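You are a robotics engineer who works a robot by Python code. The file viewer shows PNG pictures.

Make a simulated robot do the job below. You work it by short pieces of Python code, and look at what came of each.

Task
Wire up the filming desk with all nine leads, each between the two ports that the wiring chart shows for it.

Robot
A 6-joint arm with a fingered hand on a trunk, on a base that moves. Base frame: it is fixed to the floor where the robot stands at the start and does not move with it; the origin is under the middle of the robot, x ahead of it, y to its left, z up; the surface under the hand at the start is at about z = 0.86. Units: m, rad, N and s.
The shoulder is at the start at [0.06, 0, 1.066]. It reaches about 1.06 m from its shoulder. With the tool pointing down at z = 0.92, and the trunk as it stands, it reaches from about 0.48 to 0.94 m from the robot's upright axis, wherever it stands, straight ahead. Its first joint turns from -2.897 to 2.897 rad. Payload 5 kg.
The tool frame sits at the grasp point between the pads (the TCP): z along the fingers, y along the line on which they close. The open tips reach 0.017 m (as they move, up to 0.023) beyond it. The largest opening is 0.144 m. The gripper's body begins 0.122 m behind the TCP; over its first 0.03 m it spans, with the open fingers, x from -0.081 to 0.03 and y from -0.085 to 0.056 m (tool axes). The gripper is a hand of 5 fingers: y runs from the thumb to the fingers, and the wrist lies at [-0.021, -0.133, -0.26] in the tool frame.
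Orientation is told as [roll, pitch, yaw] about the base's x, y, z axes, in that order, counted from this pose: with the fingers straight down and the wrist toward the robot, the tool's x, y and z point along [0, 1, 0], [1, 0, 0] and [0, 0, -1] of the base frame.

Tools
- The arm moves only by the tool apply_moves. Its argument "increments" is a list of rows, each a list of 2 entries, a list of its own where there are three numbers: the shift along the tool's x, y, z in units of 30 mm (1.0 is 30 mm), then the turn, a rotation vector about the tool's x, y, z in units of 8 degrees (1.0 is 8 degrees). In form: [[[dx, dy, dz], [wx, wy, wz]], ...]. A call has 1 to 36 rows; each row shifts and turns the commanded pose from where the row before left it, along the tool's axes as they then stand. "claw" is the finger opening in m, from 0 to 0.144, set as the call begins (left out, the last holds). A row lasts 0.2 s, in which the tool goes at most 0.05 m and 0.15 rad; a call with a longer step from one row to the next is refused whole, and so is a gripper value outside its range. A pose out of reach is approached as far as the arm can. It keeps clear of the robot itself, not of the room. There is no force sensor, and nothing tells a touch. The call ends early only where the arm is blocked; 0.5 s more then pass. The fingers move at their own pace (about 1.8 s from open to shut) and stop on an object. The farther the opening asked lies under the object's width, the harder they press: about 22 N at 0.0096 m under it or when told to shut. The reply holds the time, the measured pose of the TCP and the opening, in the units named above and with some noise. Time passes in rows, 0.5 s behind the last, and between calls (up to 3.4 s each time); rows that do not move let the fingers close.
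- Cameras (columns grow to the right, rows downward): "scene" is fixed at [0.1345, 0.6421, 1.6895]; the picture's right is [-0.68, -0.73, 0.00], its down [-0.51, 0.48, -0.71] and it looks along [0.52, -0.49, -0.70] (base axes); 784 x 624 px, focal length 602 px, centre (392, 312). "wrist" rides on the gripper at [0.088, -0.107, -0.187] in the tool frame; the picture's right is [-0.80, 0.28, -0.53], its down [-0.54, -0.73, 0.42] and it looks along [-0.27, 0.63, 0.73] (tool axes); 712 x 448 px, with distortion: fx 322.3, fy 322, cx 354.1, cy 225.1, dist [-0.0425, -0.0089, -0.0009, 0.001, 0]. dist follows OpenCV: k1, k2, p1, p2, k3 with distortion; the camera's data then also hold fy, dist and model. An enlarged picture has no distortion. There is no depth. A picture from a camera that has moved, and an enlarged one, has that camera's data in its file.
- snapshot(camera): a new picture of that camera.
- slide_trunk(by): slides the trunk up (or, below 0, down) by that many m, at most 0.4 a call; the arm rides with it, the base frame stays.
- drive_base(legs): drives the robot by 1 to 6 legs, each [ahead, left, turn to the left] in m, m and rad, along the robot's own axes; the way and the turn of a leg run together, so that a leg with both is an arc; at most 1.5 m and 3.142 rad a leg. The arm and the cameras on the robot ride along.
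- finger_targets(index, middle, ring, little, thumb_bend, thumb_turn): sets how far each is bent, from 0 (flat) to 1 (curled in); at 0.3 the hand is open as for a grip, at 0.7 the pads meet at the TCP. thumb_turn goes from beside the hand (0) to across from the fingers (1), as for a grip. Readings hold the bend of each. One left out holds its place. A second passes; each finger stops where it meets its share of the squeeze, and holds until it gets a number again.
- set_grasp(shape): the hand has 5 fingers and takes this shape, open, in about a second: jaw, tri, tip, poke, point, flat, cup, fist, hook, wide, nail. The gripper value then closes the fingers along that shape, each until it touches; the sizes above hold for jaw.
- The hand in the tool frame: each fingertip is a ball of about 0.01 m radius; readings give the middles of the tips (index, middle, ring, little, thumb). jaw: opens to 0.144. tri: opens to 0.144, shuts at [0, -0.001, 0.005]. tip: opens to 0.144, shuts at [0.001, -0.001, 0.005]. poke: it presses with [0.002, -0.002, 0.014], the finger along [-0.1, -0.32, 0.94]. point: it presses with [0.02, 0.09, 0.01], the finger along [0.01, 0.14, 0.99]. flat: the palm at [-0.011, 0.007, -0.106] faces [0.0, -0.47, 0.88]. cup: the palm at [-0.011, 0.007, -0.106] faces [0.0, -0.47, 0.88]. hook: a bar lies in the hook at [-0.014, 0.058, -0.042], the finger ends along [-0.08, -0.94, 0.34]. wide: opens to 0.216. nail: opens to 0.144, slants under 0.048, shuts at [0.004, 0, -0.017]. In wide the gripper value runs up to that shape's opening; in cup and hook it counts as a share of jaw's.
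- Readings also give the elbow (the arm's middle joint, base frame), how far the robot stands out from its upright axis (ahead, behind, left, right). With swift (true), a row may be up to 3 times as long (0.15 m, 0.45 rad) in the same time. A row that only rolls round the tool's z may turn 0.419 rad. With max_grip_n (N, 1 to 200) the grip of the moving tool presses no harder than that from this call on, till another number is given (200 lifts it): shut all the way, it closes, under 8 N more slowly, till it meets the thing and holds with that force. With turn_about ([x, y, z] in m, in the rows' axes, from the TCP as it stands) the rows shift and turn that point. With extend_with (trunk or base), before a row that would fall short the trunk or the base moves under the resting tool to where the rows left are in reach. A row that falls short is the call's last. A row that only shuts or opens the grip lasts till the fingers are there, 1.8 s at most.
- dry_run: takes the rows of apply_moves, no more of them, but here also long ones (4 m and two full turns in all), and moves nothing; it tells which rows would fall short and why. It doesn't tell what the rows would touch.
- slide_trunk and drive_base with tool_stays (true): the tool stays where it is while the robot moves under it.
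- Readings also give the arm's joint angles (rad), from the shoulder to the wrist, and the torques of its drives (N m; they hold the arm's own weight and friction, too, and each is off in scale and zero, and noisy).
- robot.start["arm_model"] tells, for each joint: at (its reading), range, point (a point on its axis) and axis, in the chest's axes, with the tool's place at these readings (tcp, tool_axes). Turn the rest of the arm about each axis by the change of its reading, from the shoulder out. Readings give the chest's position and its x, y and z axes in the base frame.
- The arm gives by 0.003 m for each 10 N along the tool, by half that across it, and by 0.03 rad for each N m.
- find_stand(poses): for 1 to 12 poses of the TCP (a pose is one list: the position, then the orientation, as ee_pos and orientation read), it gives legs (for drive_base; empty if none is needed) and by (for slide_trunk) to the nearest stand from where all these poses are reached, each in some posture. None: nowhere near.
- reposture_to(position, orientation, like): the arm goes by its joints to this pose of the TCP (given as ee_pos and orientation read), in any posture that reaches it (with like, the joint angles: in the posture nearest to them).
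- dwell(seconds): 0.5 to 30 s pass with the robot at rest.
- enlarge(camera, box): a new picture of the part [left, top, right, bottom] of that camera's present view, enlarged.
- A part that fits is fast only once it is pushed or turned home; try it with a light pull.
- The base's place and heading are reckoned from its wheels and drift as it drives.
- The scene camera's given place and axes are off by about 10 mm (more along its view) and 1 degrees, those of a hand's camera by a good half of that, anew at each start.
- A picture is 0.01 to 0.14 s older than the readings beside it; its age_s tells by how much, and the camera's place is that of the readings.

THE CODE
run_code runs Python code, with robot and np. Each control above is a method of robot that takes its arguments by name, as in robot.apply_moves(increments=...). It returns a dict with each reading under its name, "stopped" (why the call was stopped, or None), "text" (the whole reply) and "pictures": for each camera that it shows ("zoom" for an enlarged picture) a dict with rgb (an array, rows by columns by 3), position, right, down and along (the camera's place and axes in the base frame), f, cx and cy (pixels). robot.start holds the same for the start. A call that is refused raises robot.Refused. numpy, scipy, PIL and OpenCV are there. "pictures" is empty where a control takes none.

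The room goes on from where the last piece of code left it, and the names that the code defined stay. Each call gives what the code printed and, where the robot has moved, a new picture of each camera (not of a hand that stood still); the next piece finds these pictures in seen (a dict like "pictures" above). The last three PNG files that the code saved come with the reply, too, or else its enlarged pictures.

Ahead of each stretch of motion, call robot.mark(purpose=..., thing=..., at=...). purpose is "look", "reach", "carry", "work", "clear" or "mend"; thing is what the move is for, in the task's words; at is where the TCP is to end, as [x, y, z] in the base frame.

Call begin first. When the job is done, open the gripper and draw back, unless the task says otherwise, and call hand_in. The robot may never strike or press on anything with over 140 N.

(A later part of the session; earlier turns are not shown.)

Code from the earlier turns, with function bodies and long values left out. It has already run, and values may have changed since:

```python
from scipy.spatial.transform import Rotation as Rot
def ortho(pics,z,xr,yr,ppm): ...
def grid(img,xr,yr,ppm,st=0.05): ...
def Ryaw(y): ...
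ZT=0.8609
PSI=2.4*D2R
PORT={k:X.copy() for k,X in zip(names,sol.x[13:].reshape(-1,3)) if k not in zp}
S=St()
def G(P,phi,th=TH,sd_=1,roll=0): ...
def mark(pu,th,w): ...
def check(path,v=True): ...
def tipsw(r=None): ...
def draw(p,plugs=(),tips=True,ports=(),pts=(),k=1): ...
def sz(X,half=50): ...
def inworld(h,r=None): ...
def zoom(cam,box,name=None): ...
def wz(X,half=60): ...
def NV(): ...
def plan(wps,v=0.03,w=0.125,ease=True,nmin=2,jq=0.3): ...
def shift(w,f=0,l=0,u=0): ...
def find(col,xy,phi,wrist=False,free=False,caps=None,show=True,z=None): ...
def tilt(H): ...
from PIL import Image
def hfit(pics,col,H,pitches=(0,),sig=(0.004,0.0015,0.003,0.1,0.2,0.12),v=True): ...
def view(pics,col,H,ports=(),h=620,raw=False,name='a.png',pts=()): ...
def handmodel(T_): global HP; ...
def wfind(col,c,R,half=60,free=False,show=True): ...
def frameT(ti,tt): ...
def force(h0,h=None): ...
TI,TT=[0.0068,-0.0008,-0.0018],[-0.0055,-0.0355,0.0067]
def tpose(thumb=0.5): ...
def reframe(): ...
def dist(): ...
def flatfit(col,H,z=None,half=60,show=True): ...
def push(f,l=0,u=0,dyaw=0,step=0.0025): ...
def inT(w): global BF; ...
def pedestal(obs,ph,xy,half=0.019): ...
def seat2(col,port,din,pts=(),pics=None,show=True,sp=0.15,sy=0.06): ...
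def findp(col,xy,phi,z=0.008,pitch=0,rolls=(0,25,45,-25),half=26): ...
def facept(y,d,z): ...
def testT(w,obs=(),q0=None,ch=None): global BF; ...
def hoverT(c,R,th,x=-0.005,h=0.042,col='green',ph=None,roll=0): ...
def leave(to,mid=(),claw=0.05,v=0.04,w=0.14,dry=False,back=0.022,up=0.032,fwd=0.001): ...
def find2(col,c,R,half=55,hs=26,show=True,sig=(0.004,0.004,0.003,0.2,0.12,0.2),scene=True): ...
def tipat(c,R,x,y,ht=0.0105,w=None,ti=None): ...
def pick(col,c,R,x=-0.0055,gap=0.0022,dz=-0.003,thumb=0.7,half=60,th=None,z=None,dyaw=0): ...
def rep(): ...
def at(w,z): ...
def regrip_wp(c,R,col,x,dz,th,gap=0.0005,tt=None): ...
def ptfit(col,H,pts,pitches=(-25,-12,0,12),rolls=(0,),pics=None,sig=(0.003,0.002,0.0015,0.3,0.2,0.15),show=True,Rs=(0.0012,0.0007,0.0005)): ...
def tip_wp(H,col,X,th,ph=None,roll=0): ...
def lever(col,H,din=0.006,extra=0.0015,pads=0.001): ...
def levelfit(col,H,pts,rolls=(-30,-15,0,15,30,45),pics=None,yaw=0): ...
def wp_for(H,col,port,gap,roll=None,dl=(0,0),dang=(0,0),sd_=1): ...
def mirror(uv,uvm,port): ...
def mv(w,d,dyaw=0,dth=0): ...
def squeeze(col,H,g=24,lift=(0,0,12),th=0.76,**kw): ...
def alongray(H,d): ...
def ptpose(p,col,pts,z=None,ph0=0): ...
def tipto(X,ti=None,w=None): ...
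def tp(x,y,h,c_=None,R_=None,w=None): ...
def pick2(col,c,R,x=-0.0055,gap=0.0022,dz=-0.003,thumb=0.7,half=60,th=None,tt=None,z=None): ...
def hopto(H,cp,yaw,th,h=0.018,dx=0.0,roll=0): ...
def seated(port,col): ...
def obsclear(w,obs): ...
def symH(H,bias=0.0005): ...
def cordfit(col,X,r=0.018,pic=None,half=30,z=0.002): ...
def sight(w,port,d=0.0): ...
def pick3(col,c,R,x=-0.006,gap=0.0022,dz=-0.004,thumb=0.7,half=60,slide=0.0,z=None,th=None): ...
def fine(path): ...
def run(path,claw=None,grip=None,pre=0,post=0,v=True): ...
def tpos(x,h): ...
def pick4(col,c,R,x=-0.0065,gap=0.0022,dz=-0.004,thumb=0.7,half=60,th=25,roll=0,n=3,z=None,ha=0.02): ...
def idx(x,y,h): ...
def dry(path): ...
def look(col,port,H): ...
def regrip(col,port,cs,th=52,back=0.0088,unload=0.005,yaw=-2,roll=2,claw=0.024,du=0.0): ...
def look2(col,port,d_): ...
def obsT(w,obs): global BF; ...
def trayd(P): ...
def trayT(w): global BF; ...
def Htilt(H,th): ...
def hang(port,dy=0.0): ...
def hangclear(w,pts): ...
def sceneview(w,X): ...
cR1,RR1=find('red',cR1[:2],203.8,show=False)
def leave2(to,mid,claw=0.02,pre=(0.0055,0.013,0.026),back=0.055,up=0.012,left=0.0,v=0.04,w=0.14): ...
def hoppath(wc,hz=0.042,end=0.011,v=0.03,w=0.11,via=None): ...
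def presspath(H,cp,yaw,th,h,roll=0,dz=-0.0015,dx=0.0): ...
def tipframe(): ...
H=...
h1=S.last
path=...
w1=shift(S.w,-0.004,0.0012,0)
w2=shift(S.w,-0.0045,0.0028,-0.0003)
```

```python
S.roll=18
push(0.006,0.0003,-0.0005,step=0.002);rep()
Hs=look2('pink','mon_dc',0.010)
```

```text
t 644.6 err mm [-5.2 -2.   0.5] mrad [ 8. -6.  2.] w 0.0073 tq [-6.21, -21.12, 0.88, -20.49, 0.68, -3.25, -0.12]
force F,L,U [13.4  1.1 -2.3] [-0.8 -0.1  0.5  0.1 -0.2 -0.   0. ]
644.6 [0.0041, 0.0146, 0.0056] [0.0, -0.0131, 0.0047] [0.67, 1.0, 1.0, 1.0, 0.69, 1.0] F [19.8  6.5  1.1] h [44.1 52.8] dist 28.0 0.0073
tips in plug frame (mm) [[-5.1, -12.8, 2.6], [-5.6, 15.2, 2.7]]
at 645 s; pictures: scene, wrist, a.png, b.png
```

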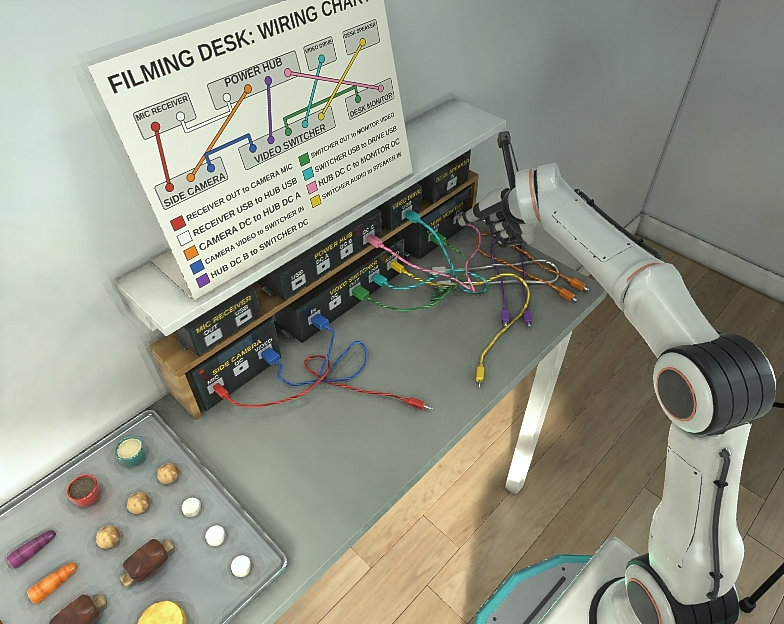

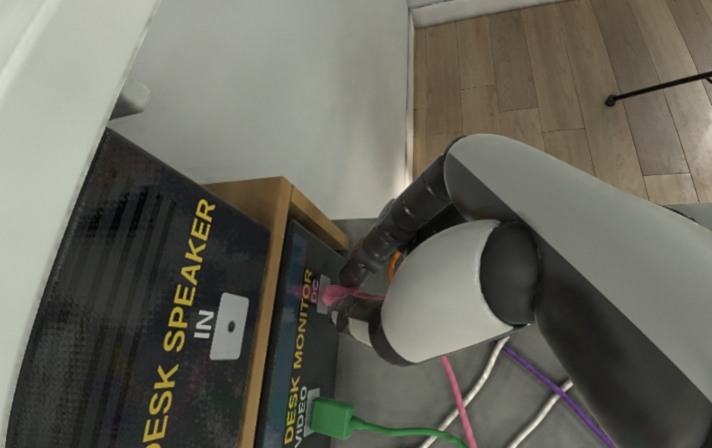

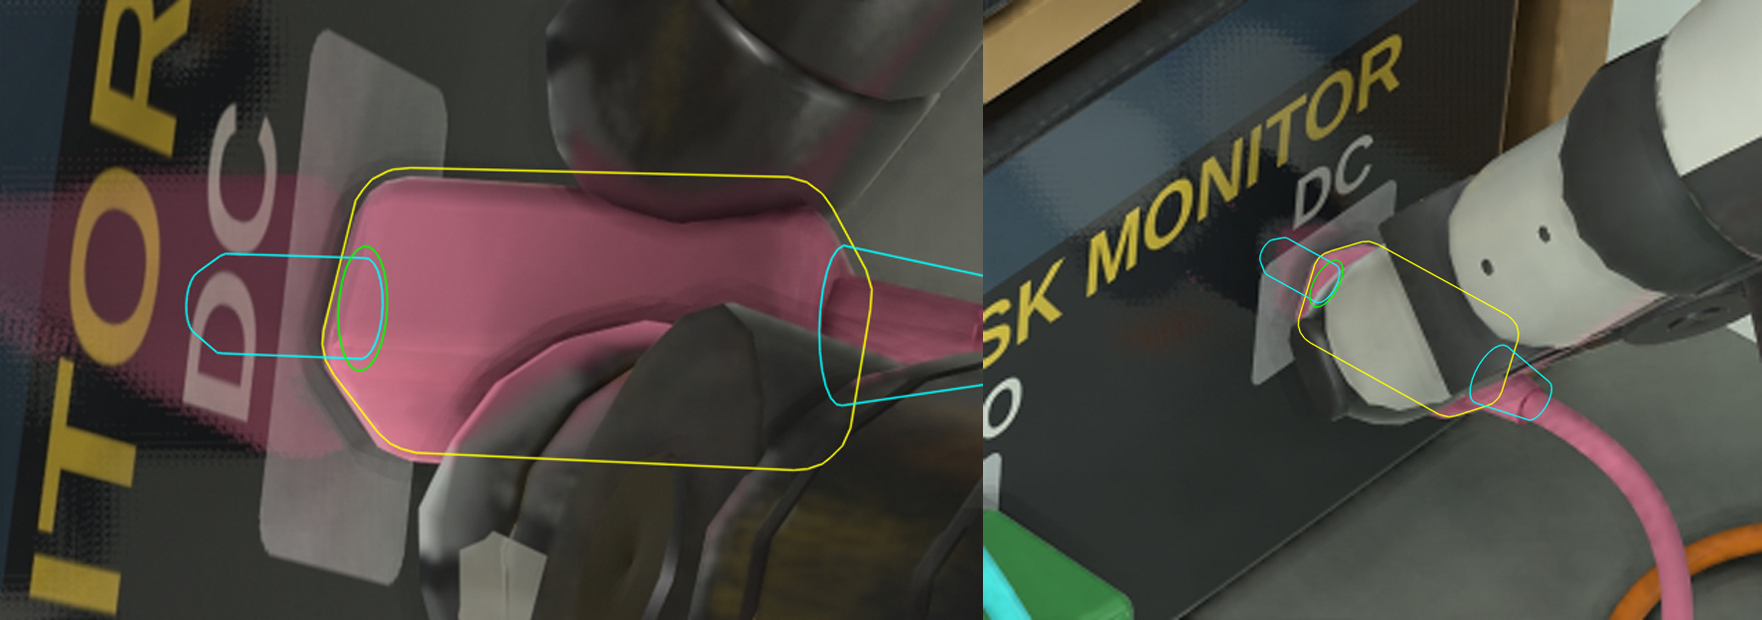

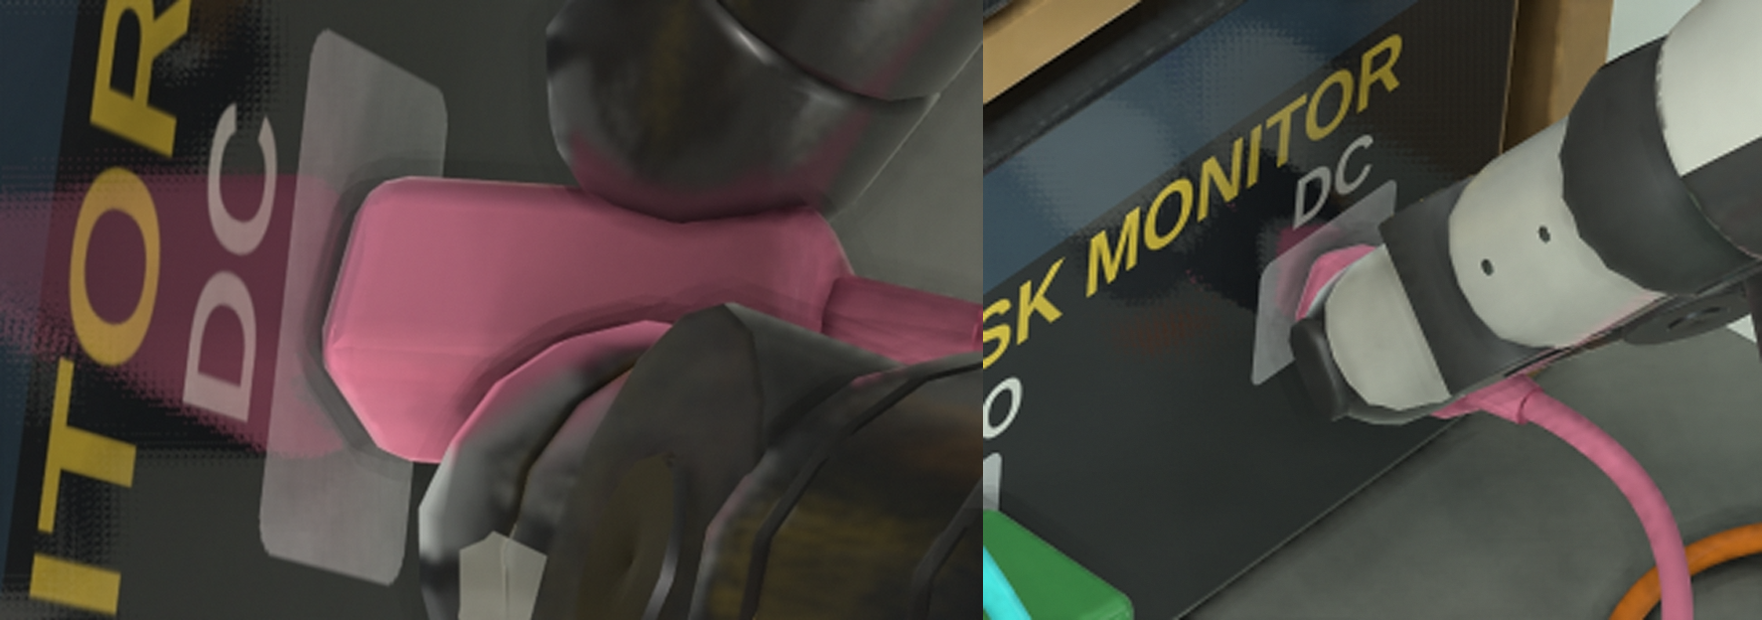

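```python
push(-0.0102,-0.0008,0.0005,step=0.0055);rep()
Hs=look2('pink','mon_dc',0.010)
p=zoom('scene',[420,215,600,355]);xr,yr=(0.44,0.78),(-0.26,0.16);grid(ortho([p,zoom('scene',[390,200,620,410])],ZT+0.006,xr,yr,2600),xr,yr,2600).save('b.png')
```

```text
t 645.3 err mm [ 1.9 -0.3 -0.3] mrad [ 8. -7.  6.] w 0.0065 tq [-0.34, -23.88, 0.32, -17.93, -0.71, -1.38, -0.38]
force F,L,U [-2.7  0.5 -1. ] [-0.7 -0.4 -0.   0.3 -0.2 -0.   0. ]
645.3 [0.0041, 0.0146, 0.0056] [0.0026, -0.0129, 0.0038] [0.67, 1.0, 1.0, 1.0, 0.69, 1.0] F [3.8 5.9 2.3] h [43.8 54.8] dist 27.6 0.0065
tips in plug frame (mm) [[-7.1, -12.4, 1.5], [-6.7, 15.0, 4.1]]
at 645 s; pictures: scene, wrist, a.png, b.png
```

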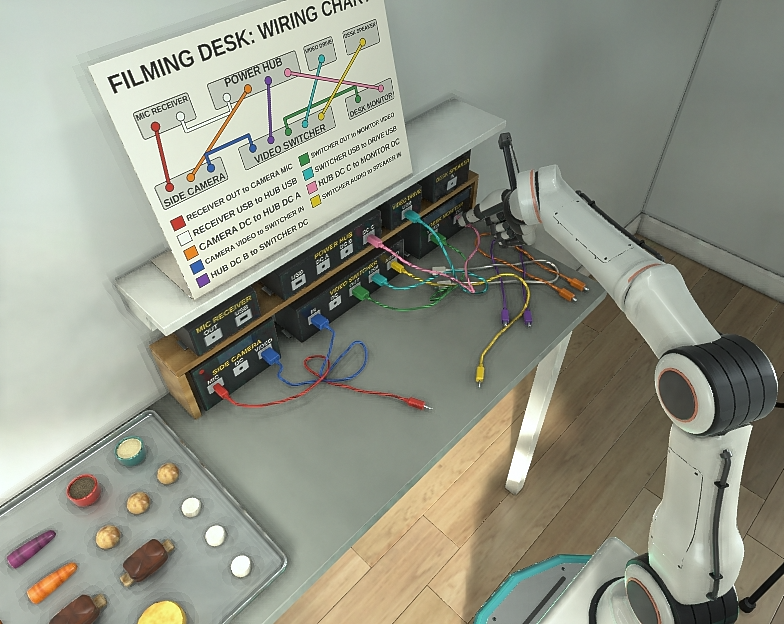

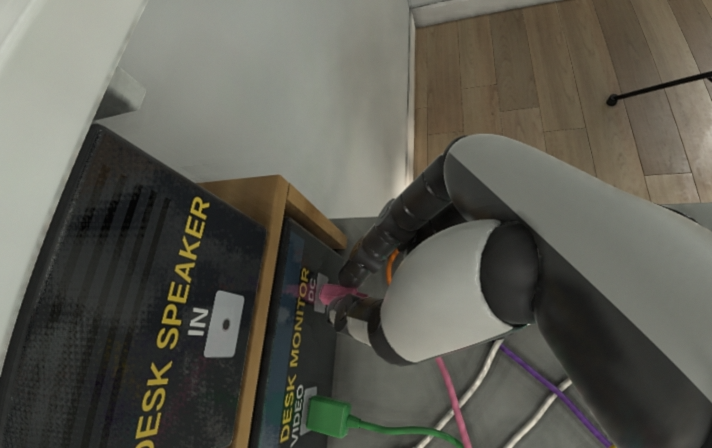

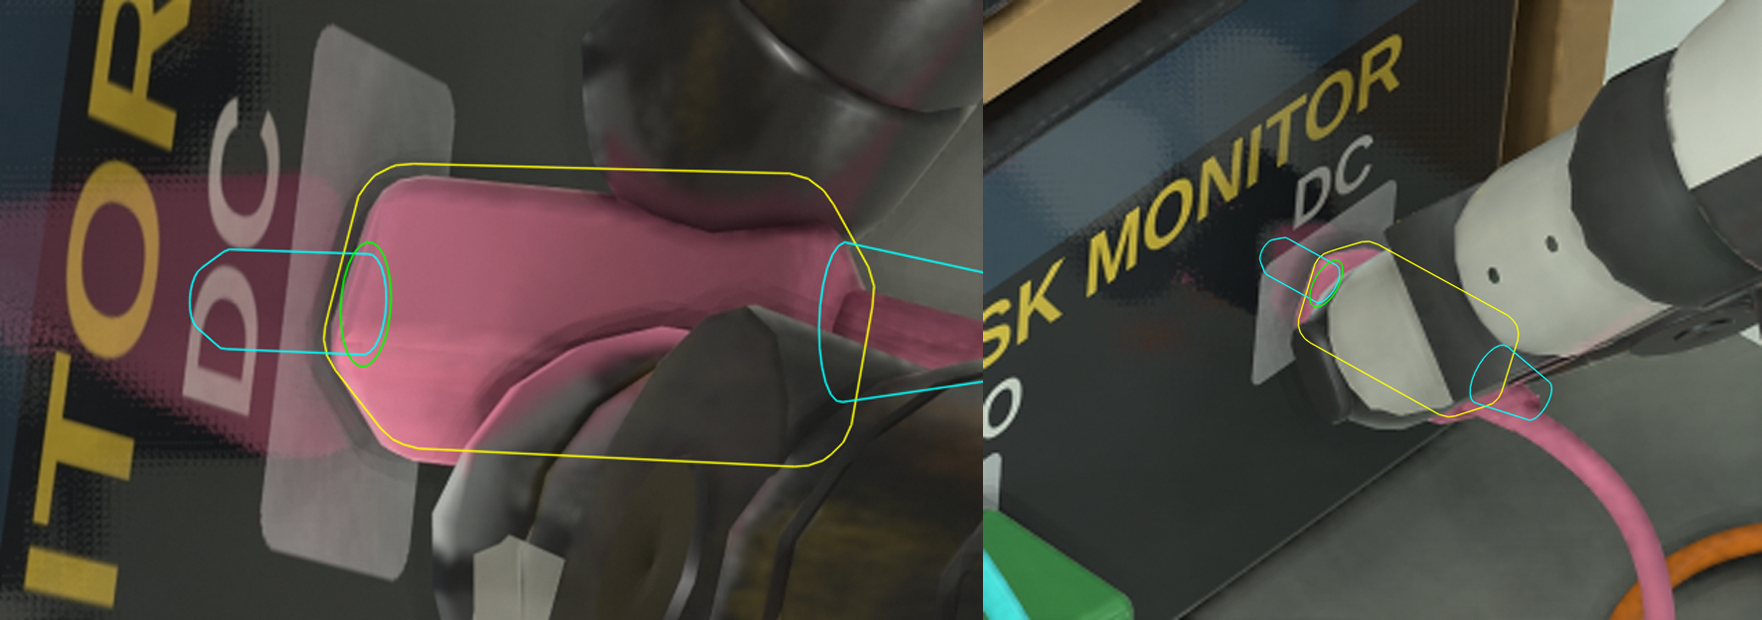

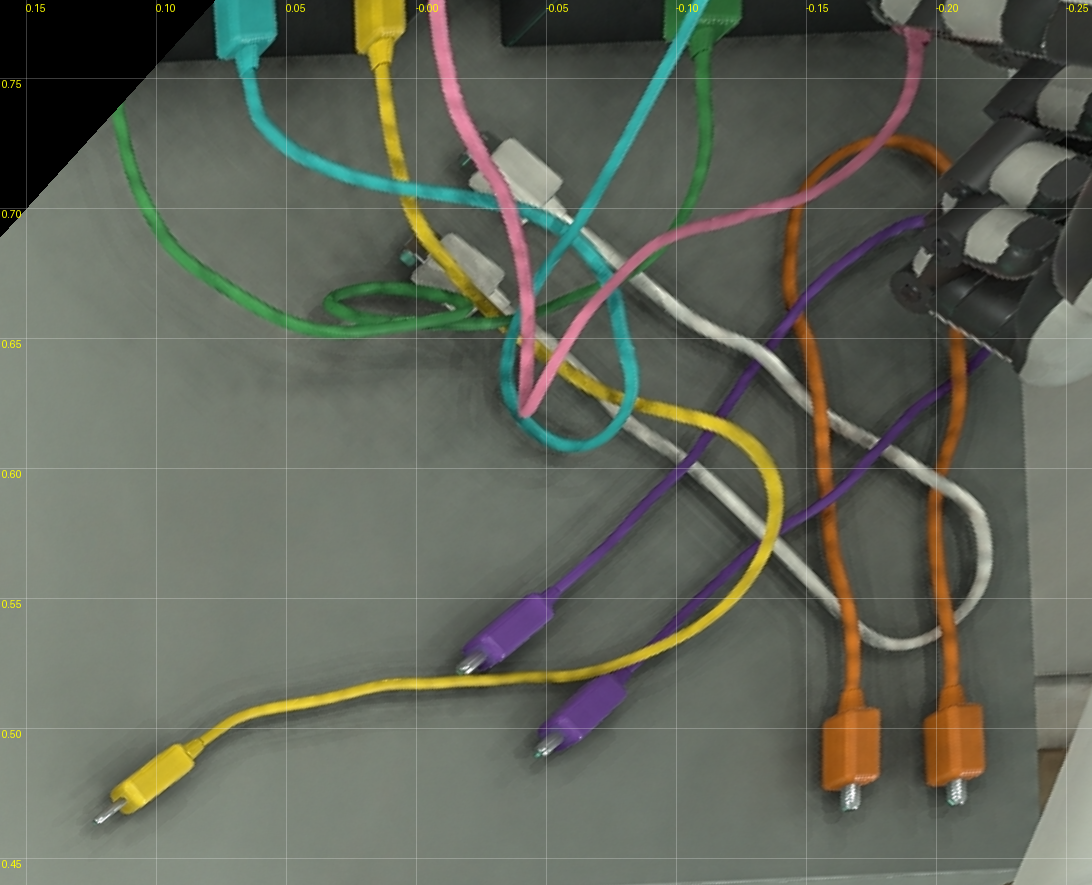

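```python
push(0.0065,0.0003,step=0.0065)
cY1,RY1=find('yellow',(0.482,0.101),131,show=False)
toT=hoverT(cY1,RY1,24,col='yellow',h=0.044,x=-0.008,roll=3);to=inT(toT);print(S.w,to)
w0=S.w.copy();first=[shift(w0,-0.003),shift(w0,-0.004,0,0.001),shift(w0,-0.012,0,0.008)];S.w=first[-1]
try: path=first+plan([shift(w0,-0.04,0,0.04),G([0.60,-0.12,0.985],25,36,1,20),G([0.52,0.02,0.965],85,24,1,to[6]),mv(to,[5,-15,18],-8),to],v=0.04,w=0.14)
finally: S.w=w0
b=check(path[1:])
if b[0][:3].min()>0.003 and dry(path):
    mark('clear',S.thing,path[4]);r=run(path,claw=0.024,grip=10)
    S.thing='yellow lead';mark('reach',S.thing,S.w);frameT(TI,TT);handmodel(True);tpose(0.55)
    c,R=wfind('yellow',cY1,RY1);print(S.w)
    X=PORT['mon_dc']-0.014*NV();p=sz(X,16);Image.fromarray(np.hstack([draw(p,[('pink',X,Ryaw(PSI)@Rot.from_euler('x',0.3).as_matrix())],tips=False),p['rgb']])).save('b.png')
```

```text
t 645.9 err mm [-2.9  0.1  0.6] mrad [ 9. -4.  4.] w 0.007 tq [-3.72, -22.95, 1.05, -20.32, 0.01, -2.74, -0.26]
force F,L,U [ 6.9  0.4 -0.7] [-0.9 -0.1  0.7  0.1 -0.3 -0.1 -0.1]
yellow [0.48   0.1018 0.8675] [126.9  -0.    0. ] d 0.276
[ 0.7494 -0.1548  0.9095  4.3799 49.1221  1.     21.1686] [  0.5011   0.1048   0.8961 121.6974  21.8043   1.      24.5063]
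rows 22 clear rack/shelf/chart/table [0.009 0.053 0.101 0.03 ] [(0, 1), (0, 18), (0, 18), (0, 13)] lim 1.02 q6 0.84 dq 0.24 err 0.0000 [ 0.32  0.08  1.52 -0.19  1.83 -1.16]
dry: every row is in reach
t 651.1 err mm [-1.4 -1.4 -1.3] mrad [12. -1.  5.] w 0.0245 tq [0.37, -19.12, 0.66, -17.01, 1.56, 0.5, -0.18]
t 652.3 [0.0067, 0.0047, 0.0001] [-0.0024, -0.0382, 0.0036]
fit d [ 0.2  0.  -0.3] [0.1 0.1 0.7] +- [0.2 0.1 1.3] [1.1 1.1 0.4] n [121, 80] rms 0.08
yellow [0.4805 0.1023 0.8679] h 6.6 [127.3   0.2   0.1]
tips in plug frame [[-9.4, -21.7, 31.5], [-6.6, 21.0, 41.5]]
[  0.4859   0.0962   0.9052 126.9     24.       1.       3.    ]
at 652 s; pictures: scene, wrist, a.png, b.png
```

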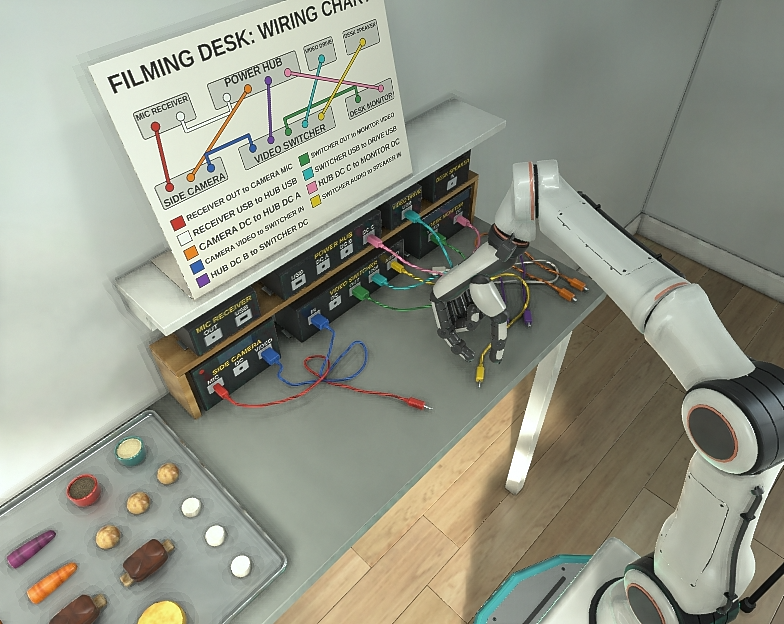

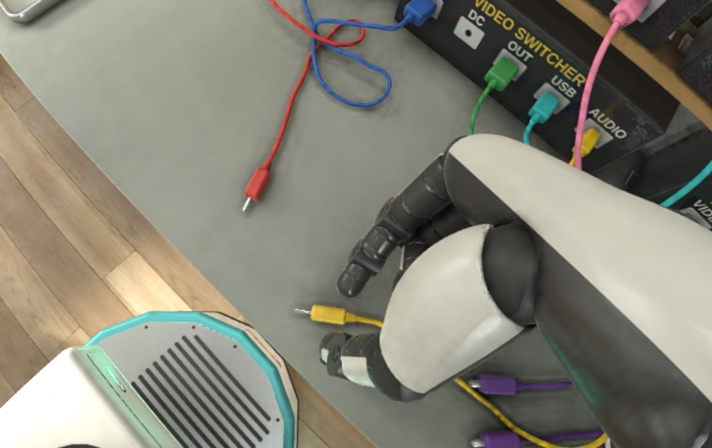

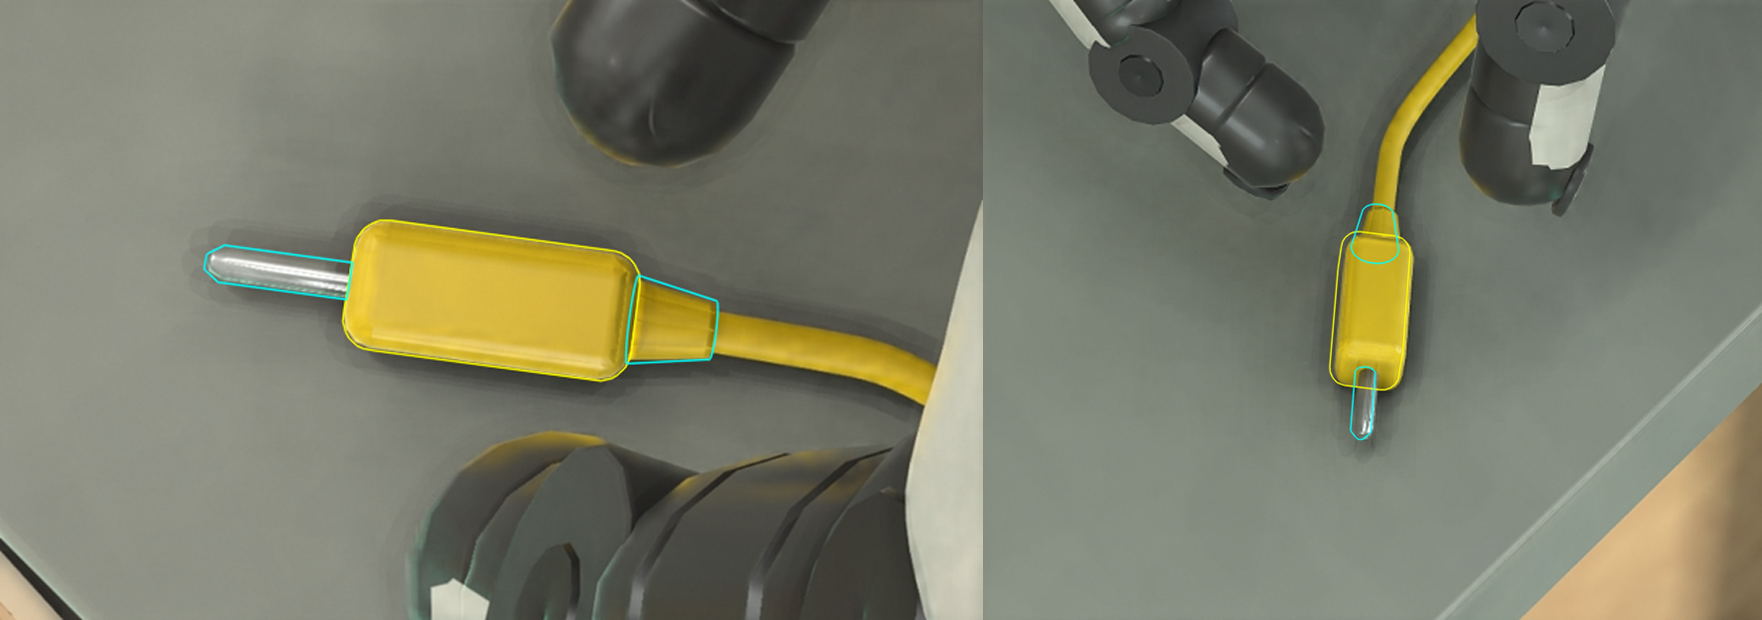

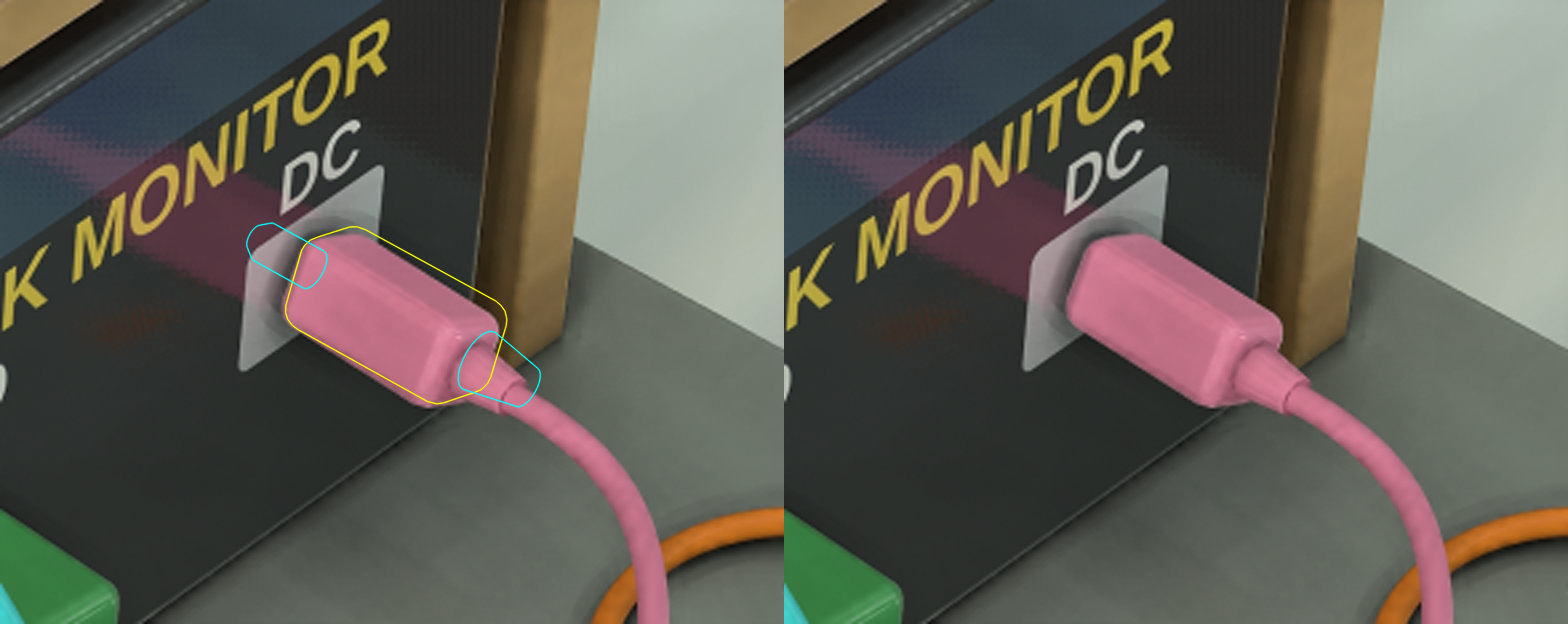

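```python
c[2]=ZT+0.0063
H=pick4('yellow',c,R,x=-0.009,dz=-0.003,th=24,roll=3.5,n=4)
```

```text
rows 8 clear rack/shelf/chart/table [0.148 0.134 0.141 0.004] [(3, 15), (7, 52), (7, 52), (7, 2)] lim 0.97 q6 1.73 dq 0.02 err 0.0000 [ 0.32  0.09  1.6  -0.15  1.73 -1.14]
t 654.4 err mm [-1.4 -0.5  1.2] mrad [17. -8.  5.] w 0.0231 tq [-0.48, -18.39, 1.14, -17.29, 1.49, 0.7, -0.11]
[-0.5  0.1 -0.2] [10.7 14.7] [0.0075, -0.0034, -0.0027]
655.6 [0.0066, -0.0022, -0.0031] [-0.0017, -0.0298, 0.0071] [0.74, 1.0, 1.0, 1.0, 0.69, 1.0] F [ 0.2  0.5 -2.4] h [11.3 10.1] dist 30.6 0.0153
fit d [-0.1 -0.  -0.1] [0.1 0.2 0.1] +- [0.2 0.2 1.1] [1.7 1.6 0.7] n [69, 80] rms 0.09
yellow [0.4845 0.1044 0.8674] h 6.1 [124.    0.2   0.1]
tips in plug frame (mm) [[-7.7, -14.8, 5.2], [-6.9, 15.7, 3.9]]
tilt 24.6
at 656 s; pictures: scene, wrist, a.png
```

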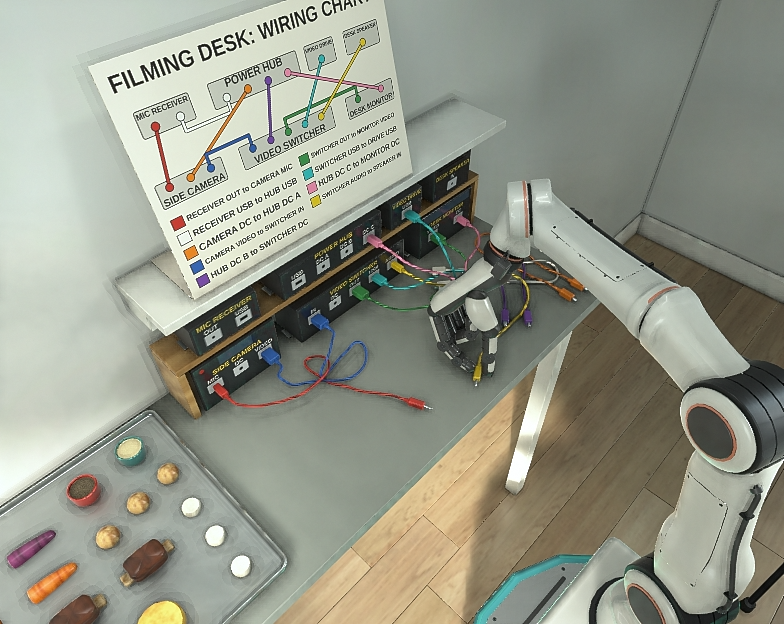

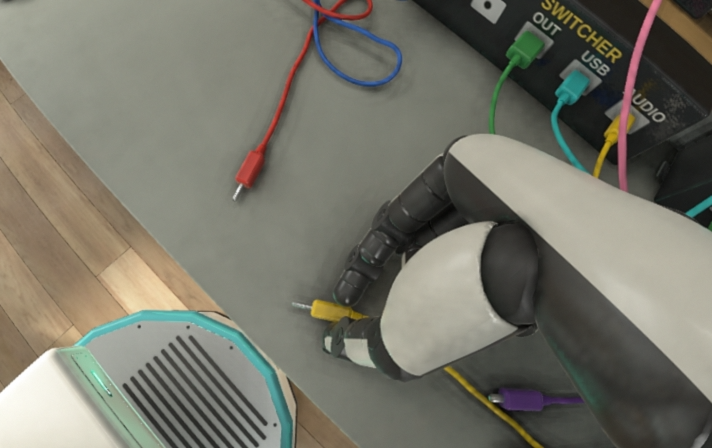

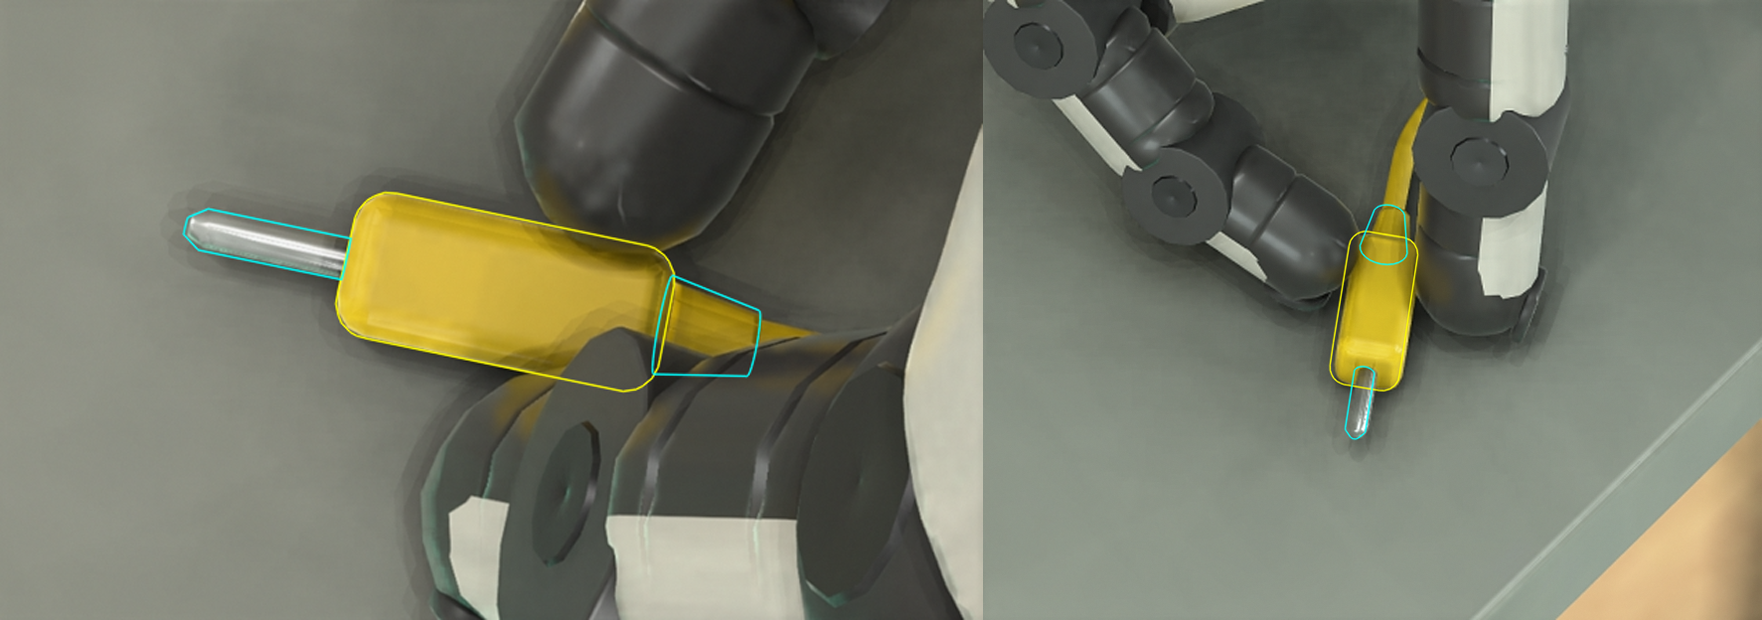

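```python
w=mv(S.w,[0,0,-2.0]);w[6]+=1.5
r=run([w]);rep();H=flatfit('yellow',H,show=False)
reframe();print(S.w,tilt(H))
cR1,RR1=find('red',cR1[:2],203.8,show=False)
wc=hopto(H,cR1,50,37,h=0.018,roll=-2);print(wc)
path=hoppath(wc,end=0.012);b=check(path+[wc]);ok=dry(path+[mv(wc,[0,0,-3])])
```

```text
t 656.1 err mm [-1.5 -0.7  4.2] mrad [16. -9.  2.] w 0.0134 tq [-0.28, -15.87, 0.69, -15.44, 0.59, -0.37, -0.56]
656.1 [0.0073, -0.0021, -0.0018] [-0.0031, -0.0279, 0.0058] [0.74, 1.0, 1.0, 1.0, 0.69, 1.0] F [ 0.2 -1.7 -6.6] h [ 9.9 10.4] dist 28.8 0.0134
fit d [-0.1 -0.3 -0.1] [0.1 0.2 2.3] +- [0.2 0.2 1.1] [1.7 1.6 0.7] n [64, 82] rms 0.09
yellow [0.4855 0.1048 0.8674] h 6.2 [125.8   0.2   0.1]
tips in plug frame (mm) [[-6.6, -13.4, 3.7], [-8.1, 15.4, 4.2]]
tilt 24.6
[  0.4906   0.0991   0.8674 128.5157  24.6692   1.       1.9489] 25.277917204871517
red [0.5127 0.2241 0.8675] [-156.7   -0.     0.1] d 0.238
[ 0.5127  0.2241  0.8792 53.0034 37.      1.     -2.    ]
rows 18 clear rack/shelf/chart/table [0.147 0.128 0.136 0.005] [(0, 15), (0, 52), (0, 52), (0, 9)] lim 0.47 q6 1.04 dq 0.18 err 0.0000 [ 0.04 -0.38  2.1  -0.15  1.04  0.73]
dry: every row is in reach
at 656 s; pictures: scene, wrist, 2054_zoom.png, 2055_zoom.png
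```

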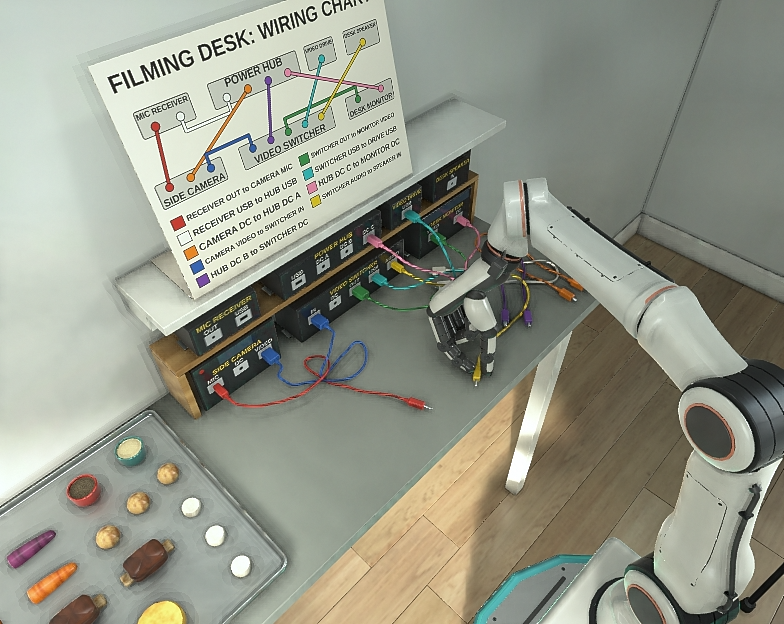

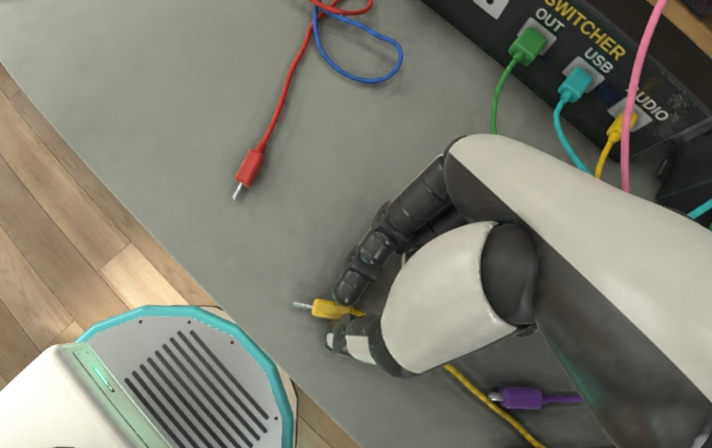

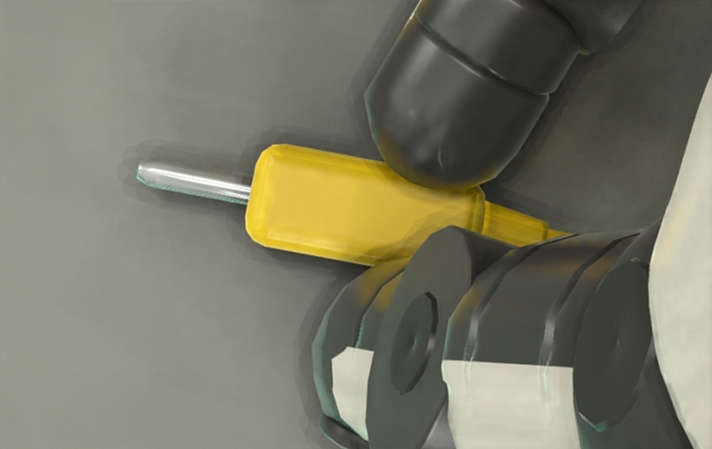

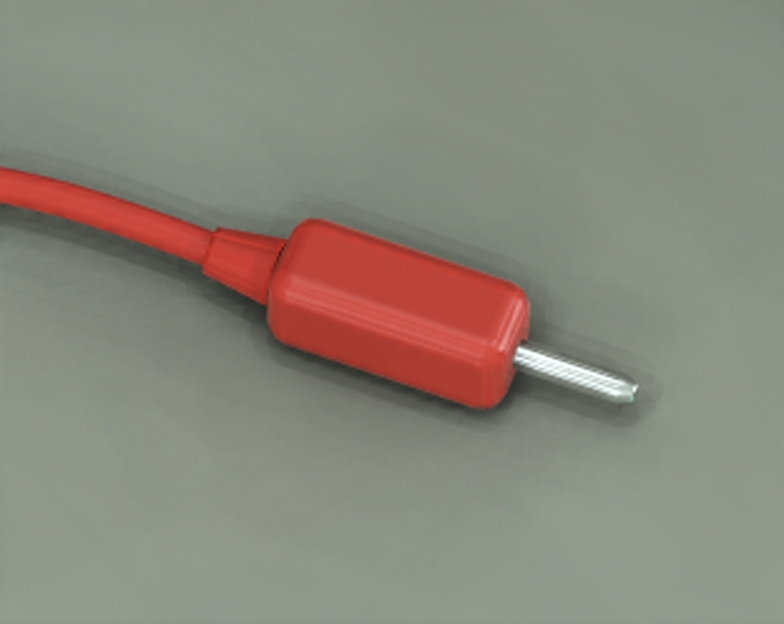

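```python
mark('work',S.thing,wc);S.h0=S.last;run(path);rep()
c,R=inworld(H);pics=[wz(c,60),sz(c,36)]
H=hfit(pics,'yellow',H,pitches=(-12,0,12),sig=(0.002,0.002,0.002,0.3,0.08,0.12));view(pics,'yellow',H)
print(((tipsw()[[0,4]]-cR1)@RR1*1000).round(1))
```

```text
t 660.4 err mm [-0.8 -0.6  2.4] mrad [13. -1. 12.] w 0.0132 tq [0.07, -9.07, 0.3, -19.31, 0.38, -1.36, -0.28]
660.4 [0.0063, -0.0014, -0.0017] [-0.0047, -0.0264, 0.0053] [0.73, 1.0, 1.0, 1.0, 0.69, 1.0] F [ 8.2 -0.4 -2.2] h [32.1 31.1] dist 28.2 0.0132
starts [(0.88, [62.9, -14.3, -5.6]), (0.88, [61.9, -9.8, -5.7]), (0.88, [61.1, -6.3, -6.4])]
plug [0.5162 0.2279 0.8888] [ 62.9 -14.3  -5.6] tilt in hand 22.9
tips in plug frame (mm) [[-7.9, -13.0, 5.4], [-4.6, 15.0, 6.3]]
[[ -5.5  13.5  25.8]
 [  9.5 -10.4  24.9]]
at 660 s; pictures: scene, wrist, a.png
```

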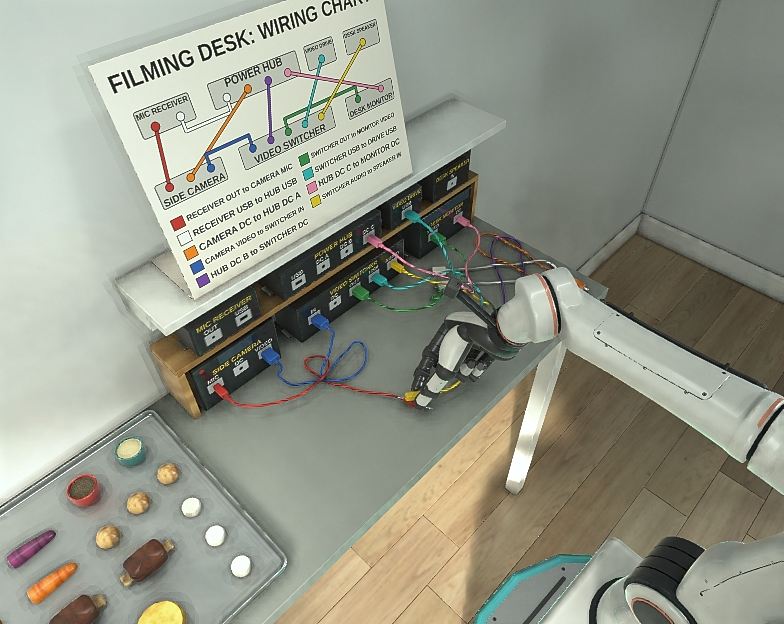

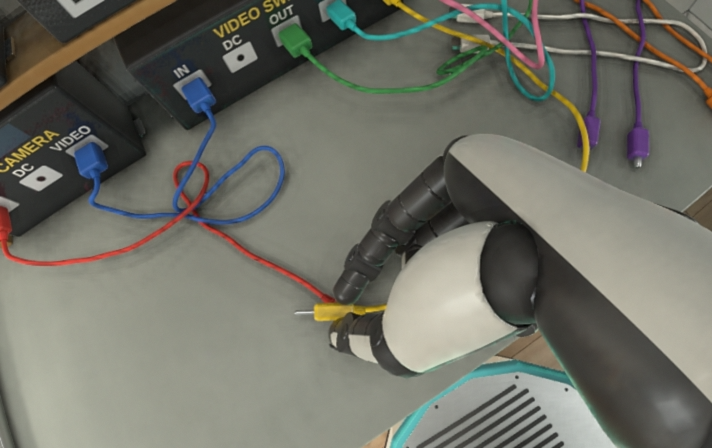

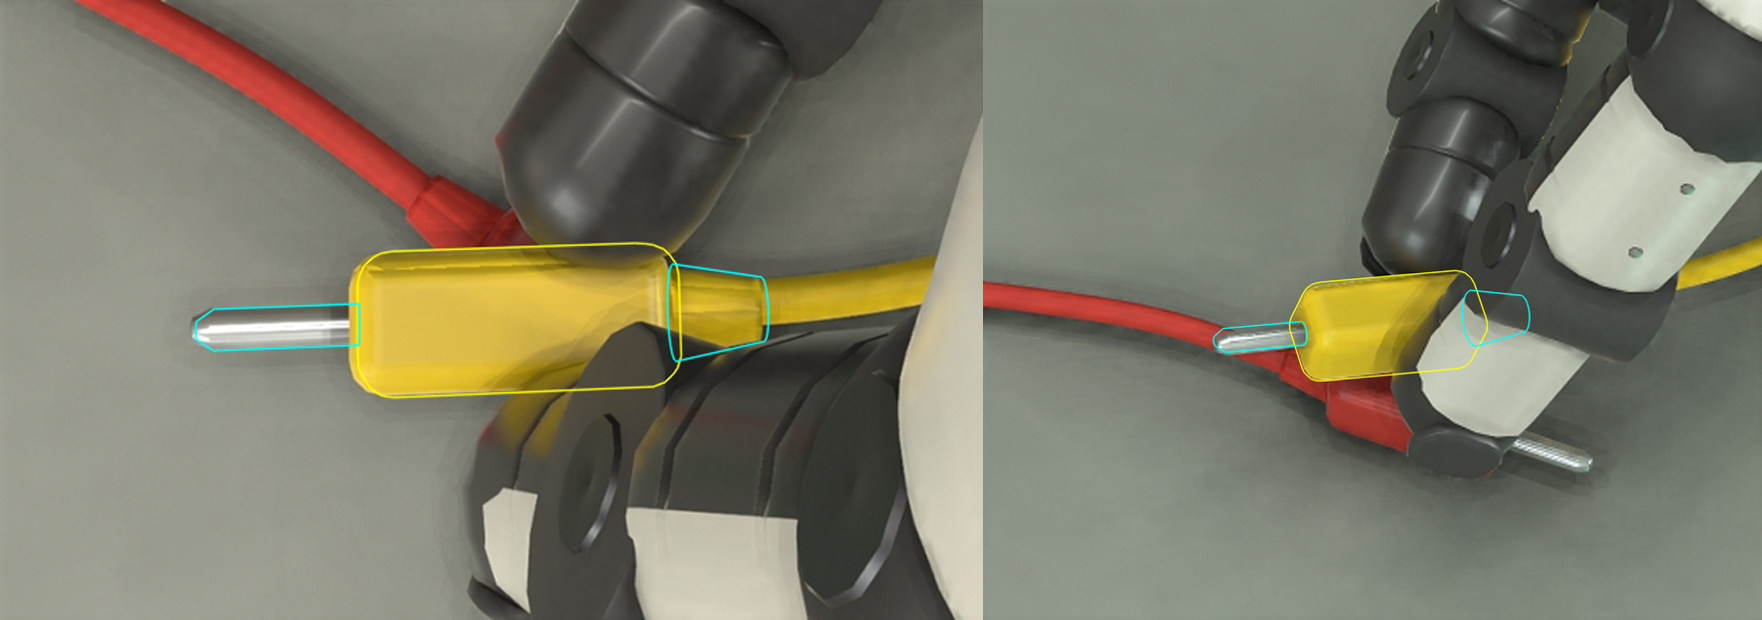

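```python
reframe()
for yaw,th in((40,36),(42,35),(46,34)):
    path=presspath(H,cR1,yaw,th,0.0172,roll=-1,dz=-0.002);check(path)
    if dry(path): break
else: raise RuntimeError
print(yaw,th,S.w,path[-1])
S.h0=S.last;run(path);rep()
c,R=inworld(H);pics=[wz(c,60),sz(c,36)]
H=hfit(pics,'yellow',H,pitches=(-6,0,6,12),sig=(0.002,0.002,0.003,0.3,0.08,0.12));view(pics,'yellow',H)
print(((tipsw()[[0,4]]-cR1)@RR1*1000).round(1))
```

```text
rows 4 clear rack/shelf/chart/table [0.209 0.203 0.207 0.004] [(0, 3), (3, 18), (3, 18), (3, 11)] lim 0.46 q6 1.11 dq 0.44 err 0.0000 [-0.14 -0.41  2.11 -0.51  1.13  1.37]
dry: every row is in reach
40 36 [ 0.5123  0.2227  0.8903 54.9348 37.3865  1.     -2.3273] [ 0.5134  0.2247  0.8764 33.9529 36.      1.     -1.    ]
t 662.0 err mm [-0.8  0.4  5.5] mrad [ 13. -11.  11.] w 0.0133 tq [-0.88, -5.35, 1.0, -15.32, -0.84, -0.6, -0.52]
662.0 [0.0069, -0.0013, -0.0019] [-0.0047, -0.0264, 0.0053] [0.74, 1.0, 1.0, 1.0, 0.69, 1.0] F [-0.1 -3.3 -7.5] h [21.5 20.7] dist 28.6 0.0133
starts [(0.75, [41.6, -9.6, -4.7]), (0.84, [40.8, -4.5, -4.6]), (0.83, [40.5, -2.8, -6.4]), (0.89, [40.1, -0.3, -6.2])]
plug [0.5186 0.2286 0.881 ] [40.1 -0.3 -6.2] tilt in hand 36.6
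tips in plug frame (mm) [[-8.1, -13.3, 0.3], [-5.7, 15.1, 2.6]]
[[ -3.3  13.2  15.2]
 [  2.6 -14.7  14.5]]
at 662 s; pictures: scene, wrist, a.png
```

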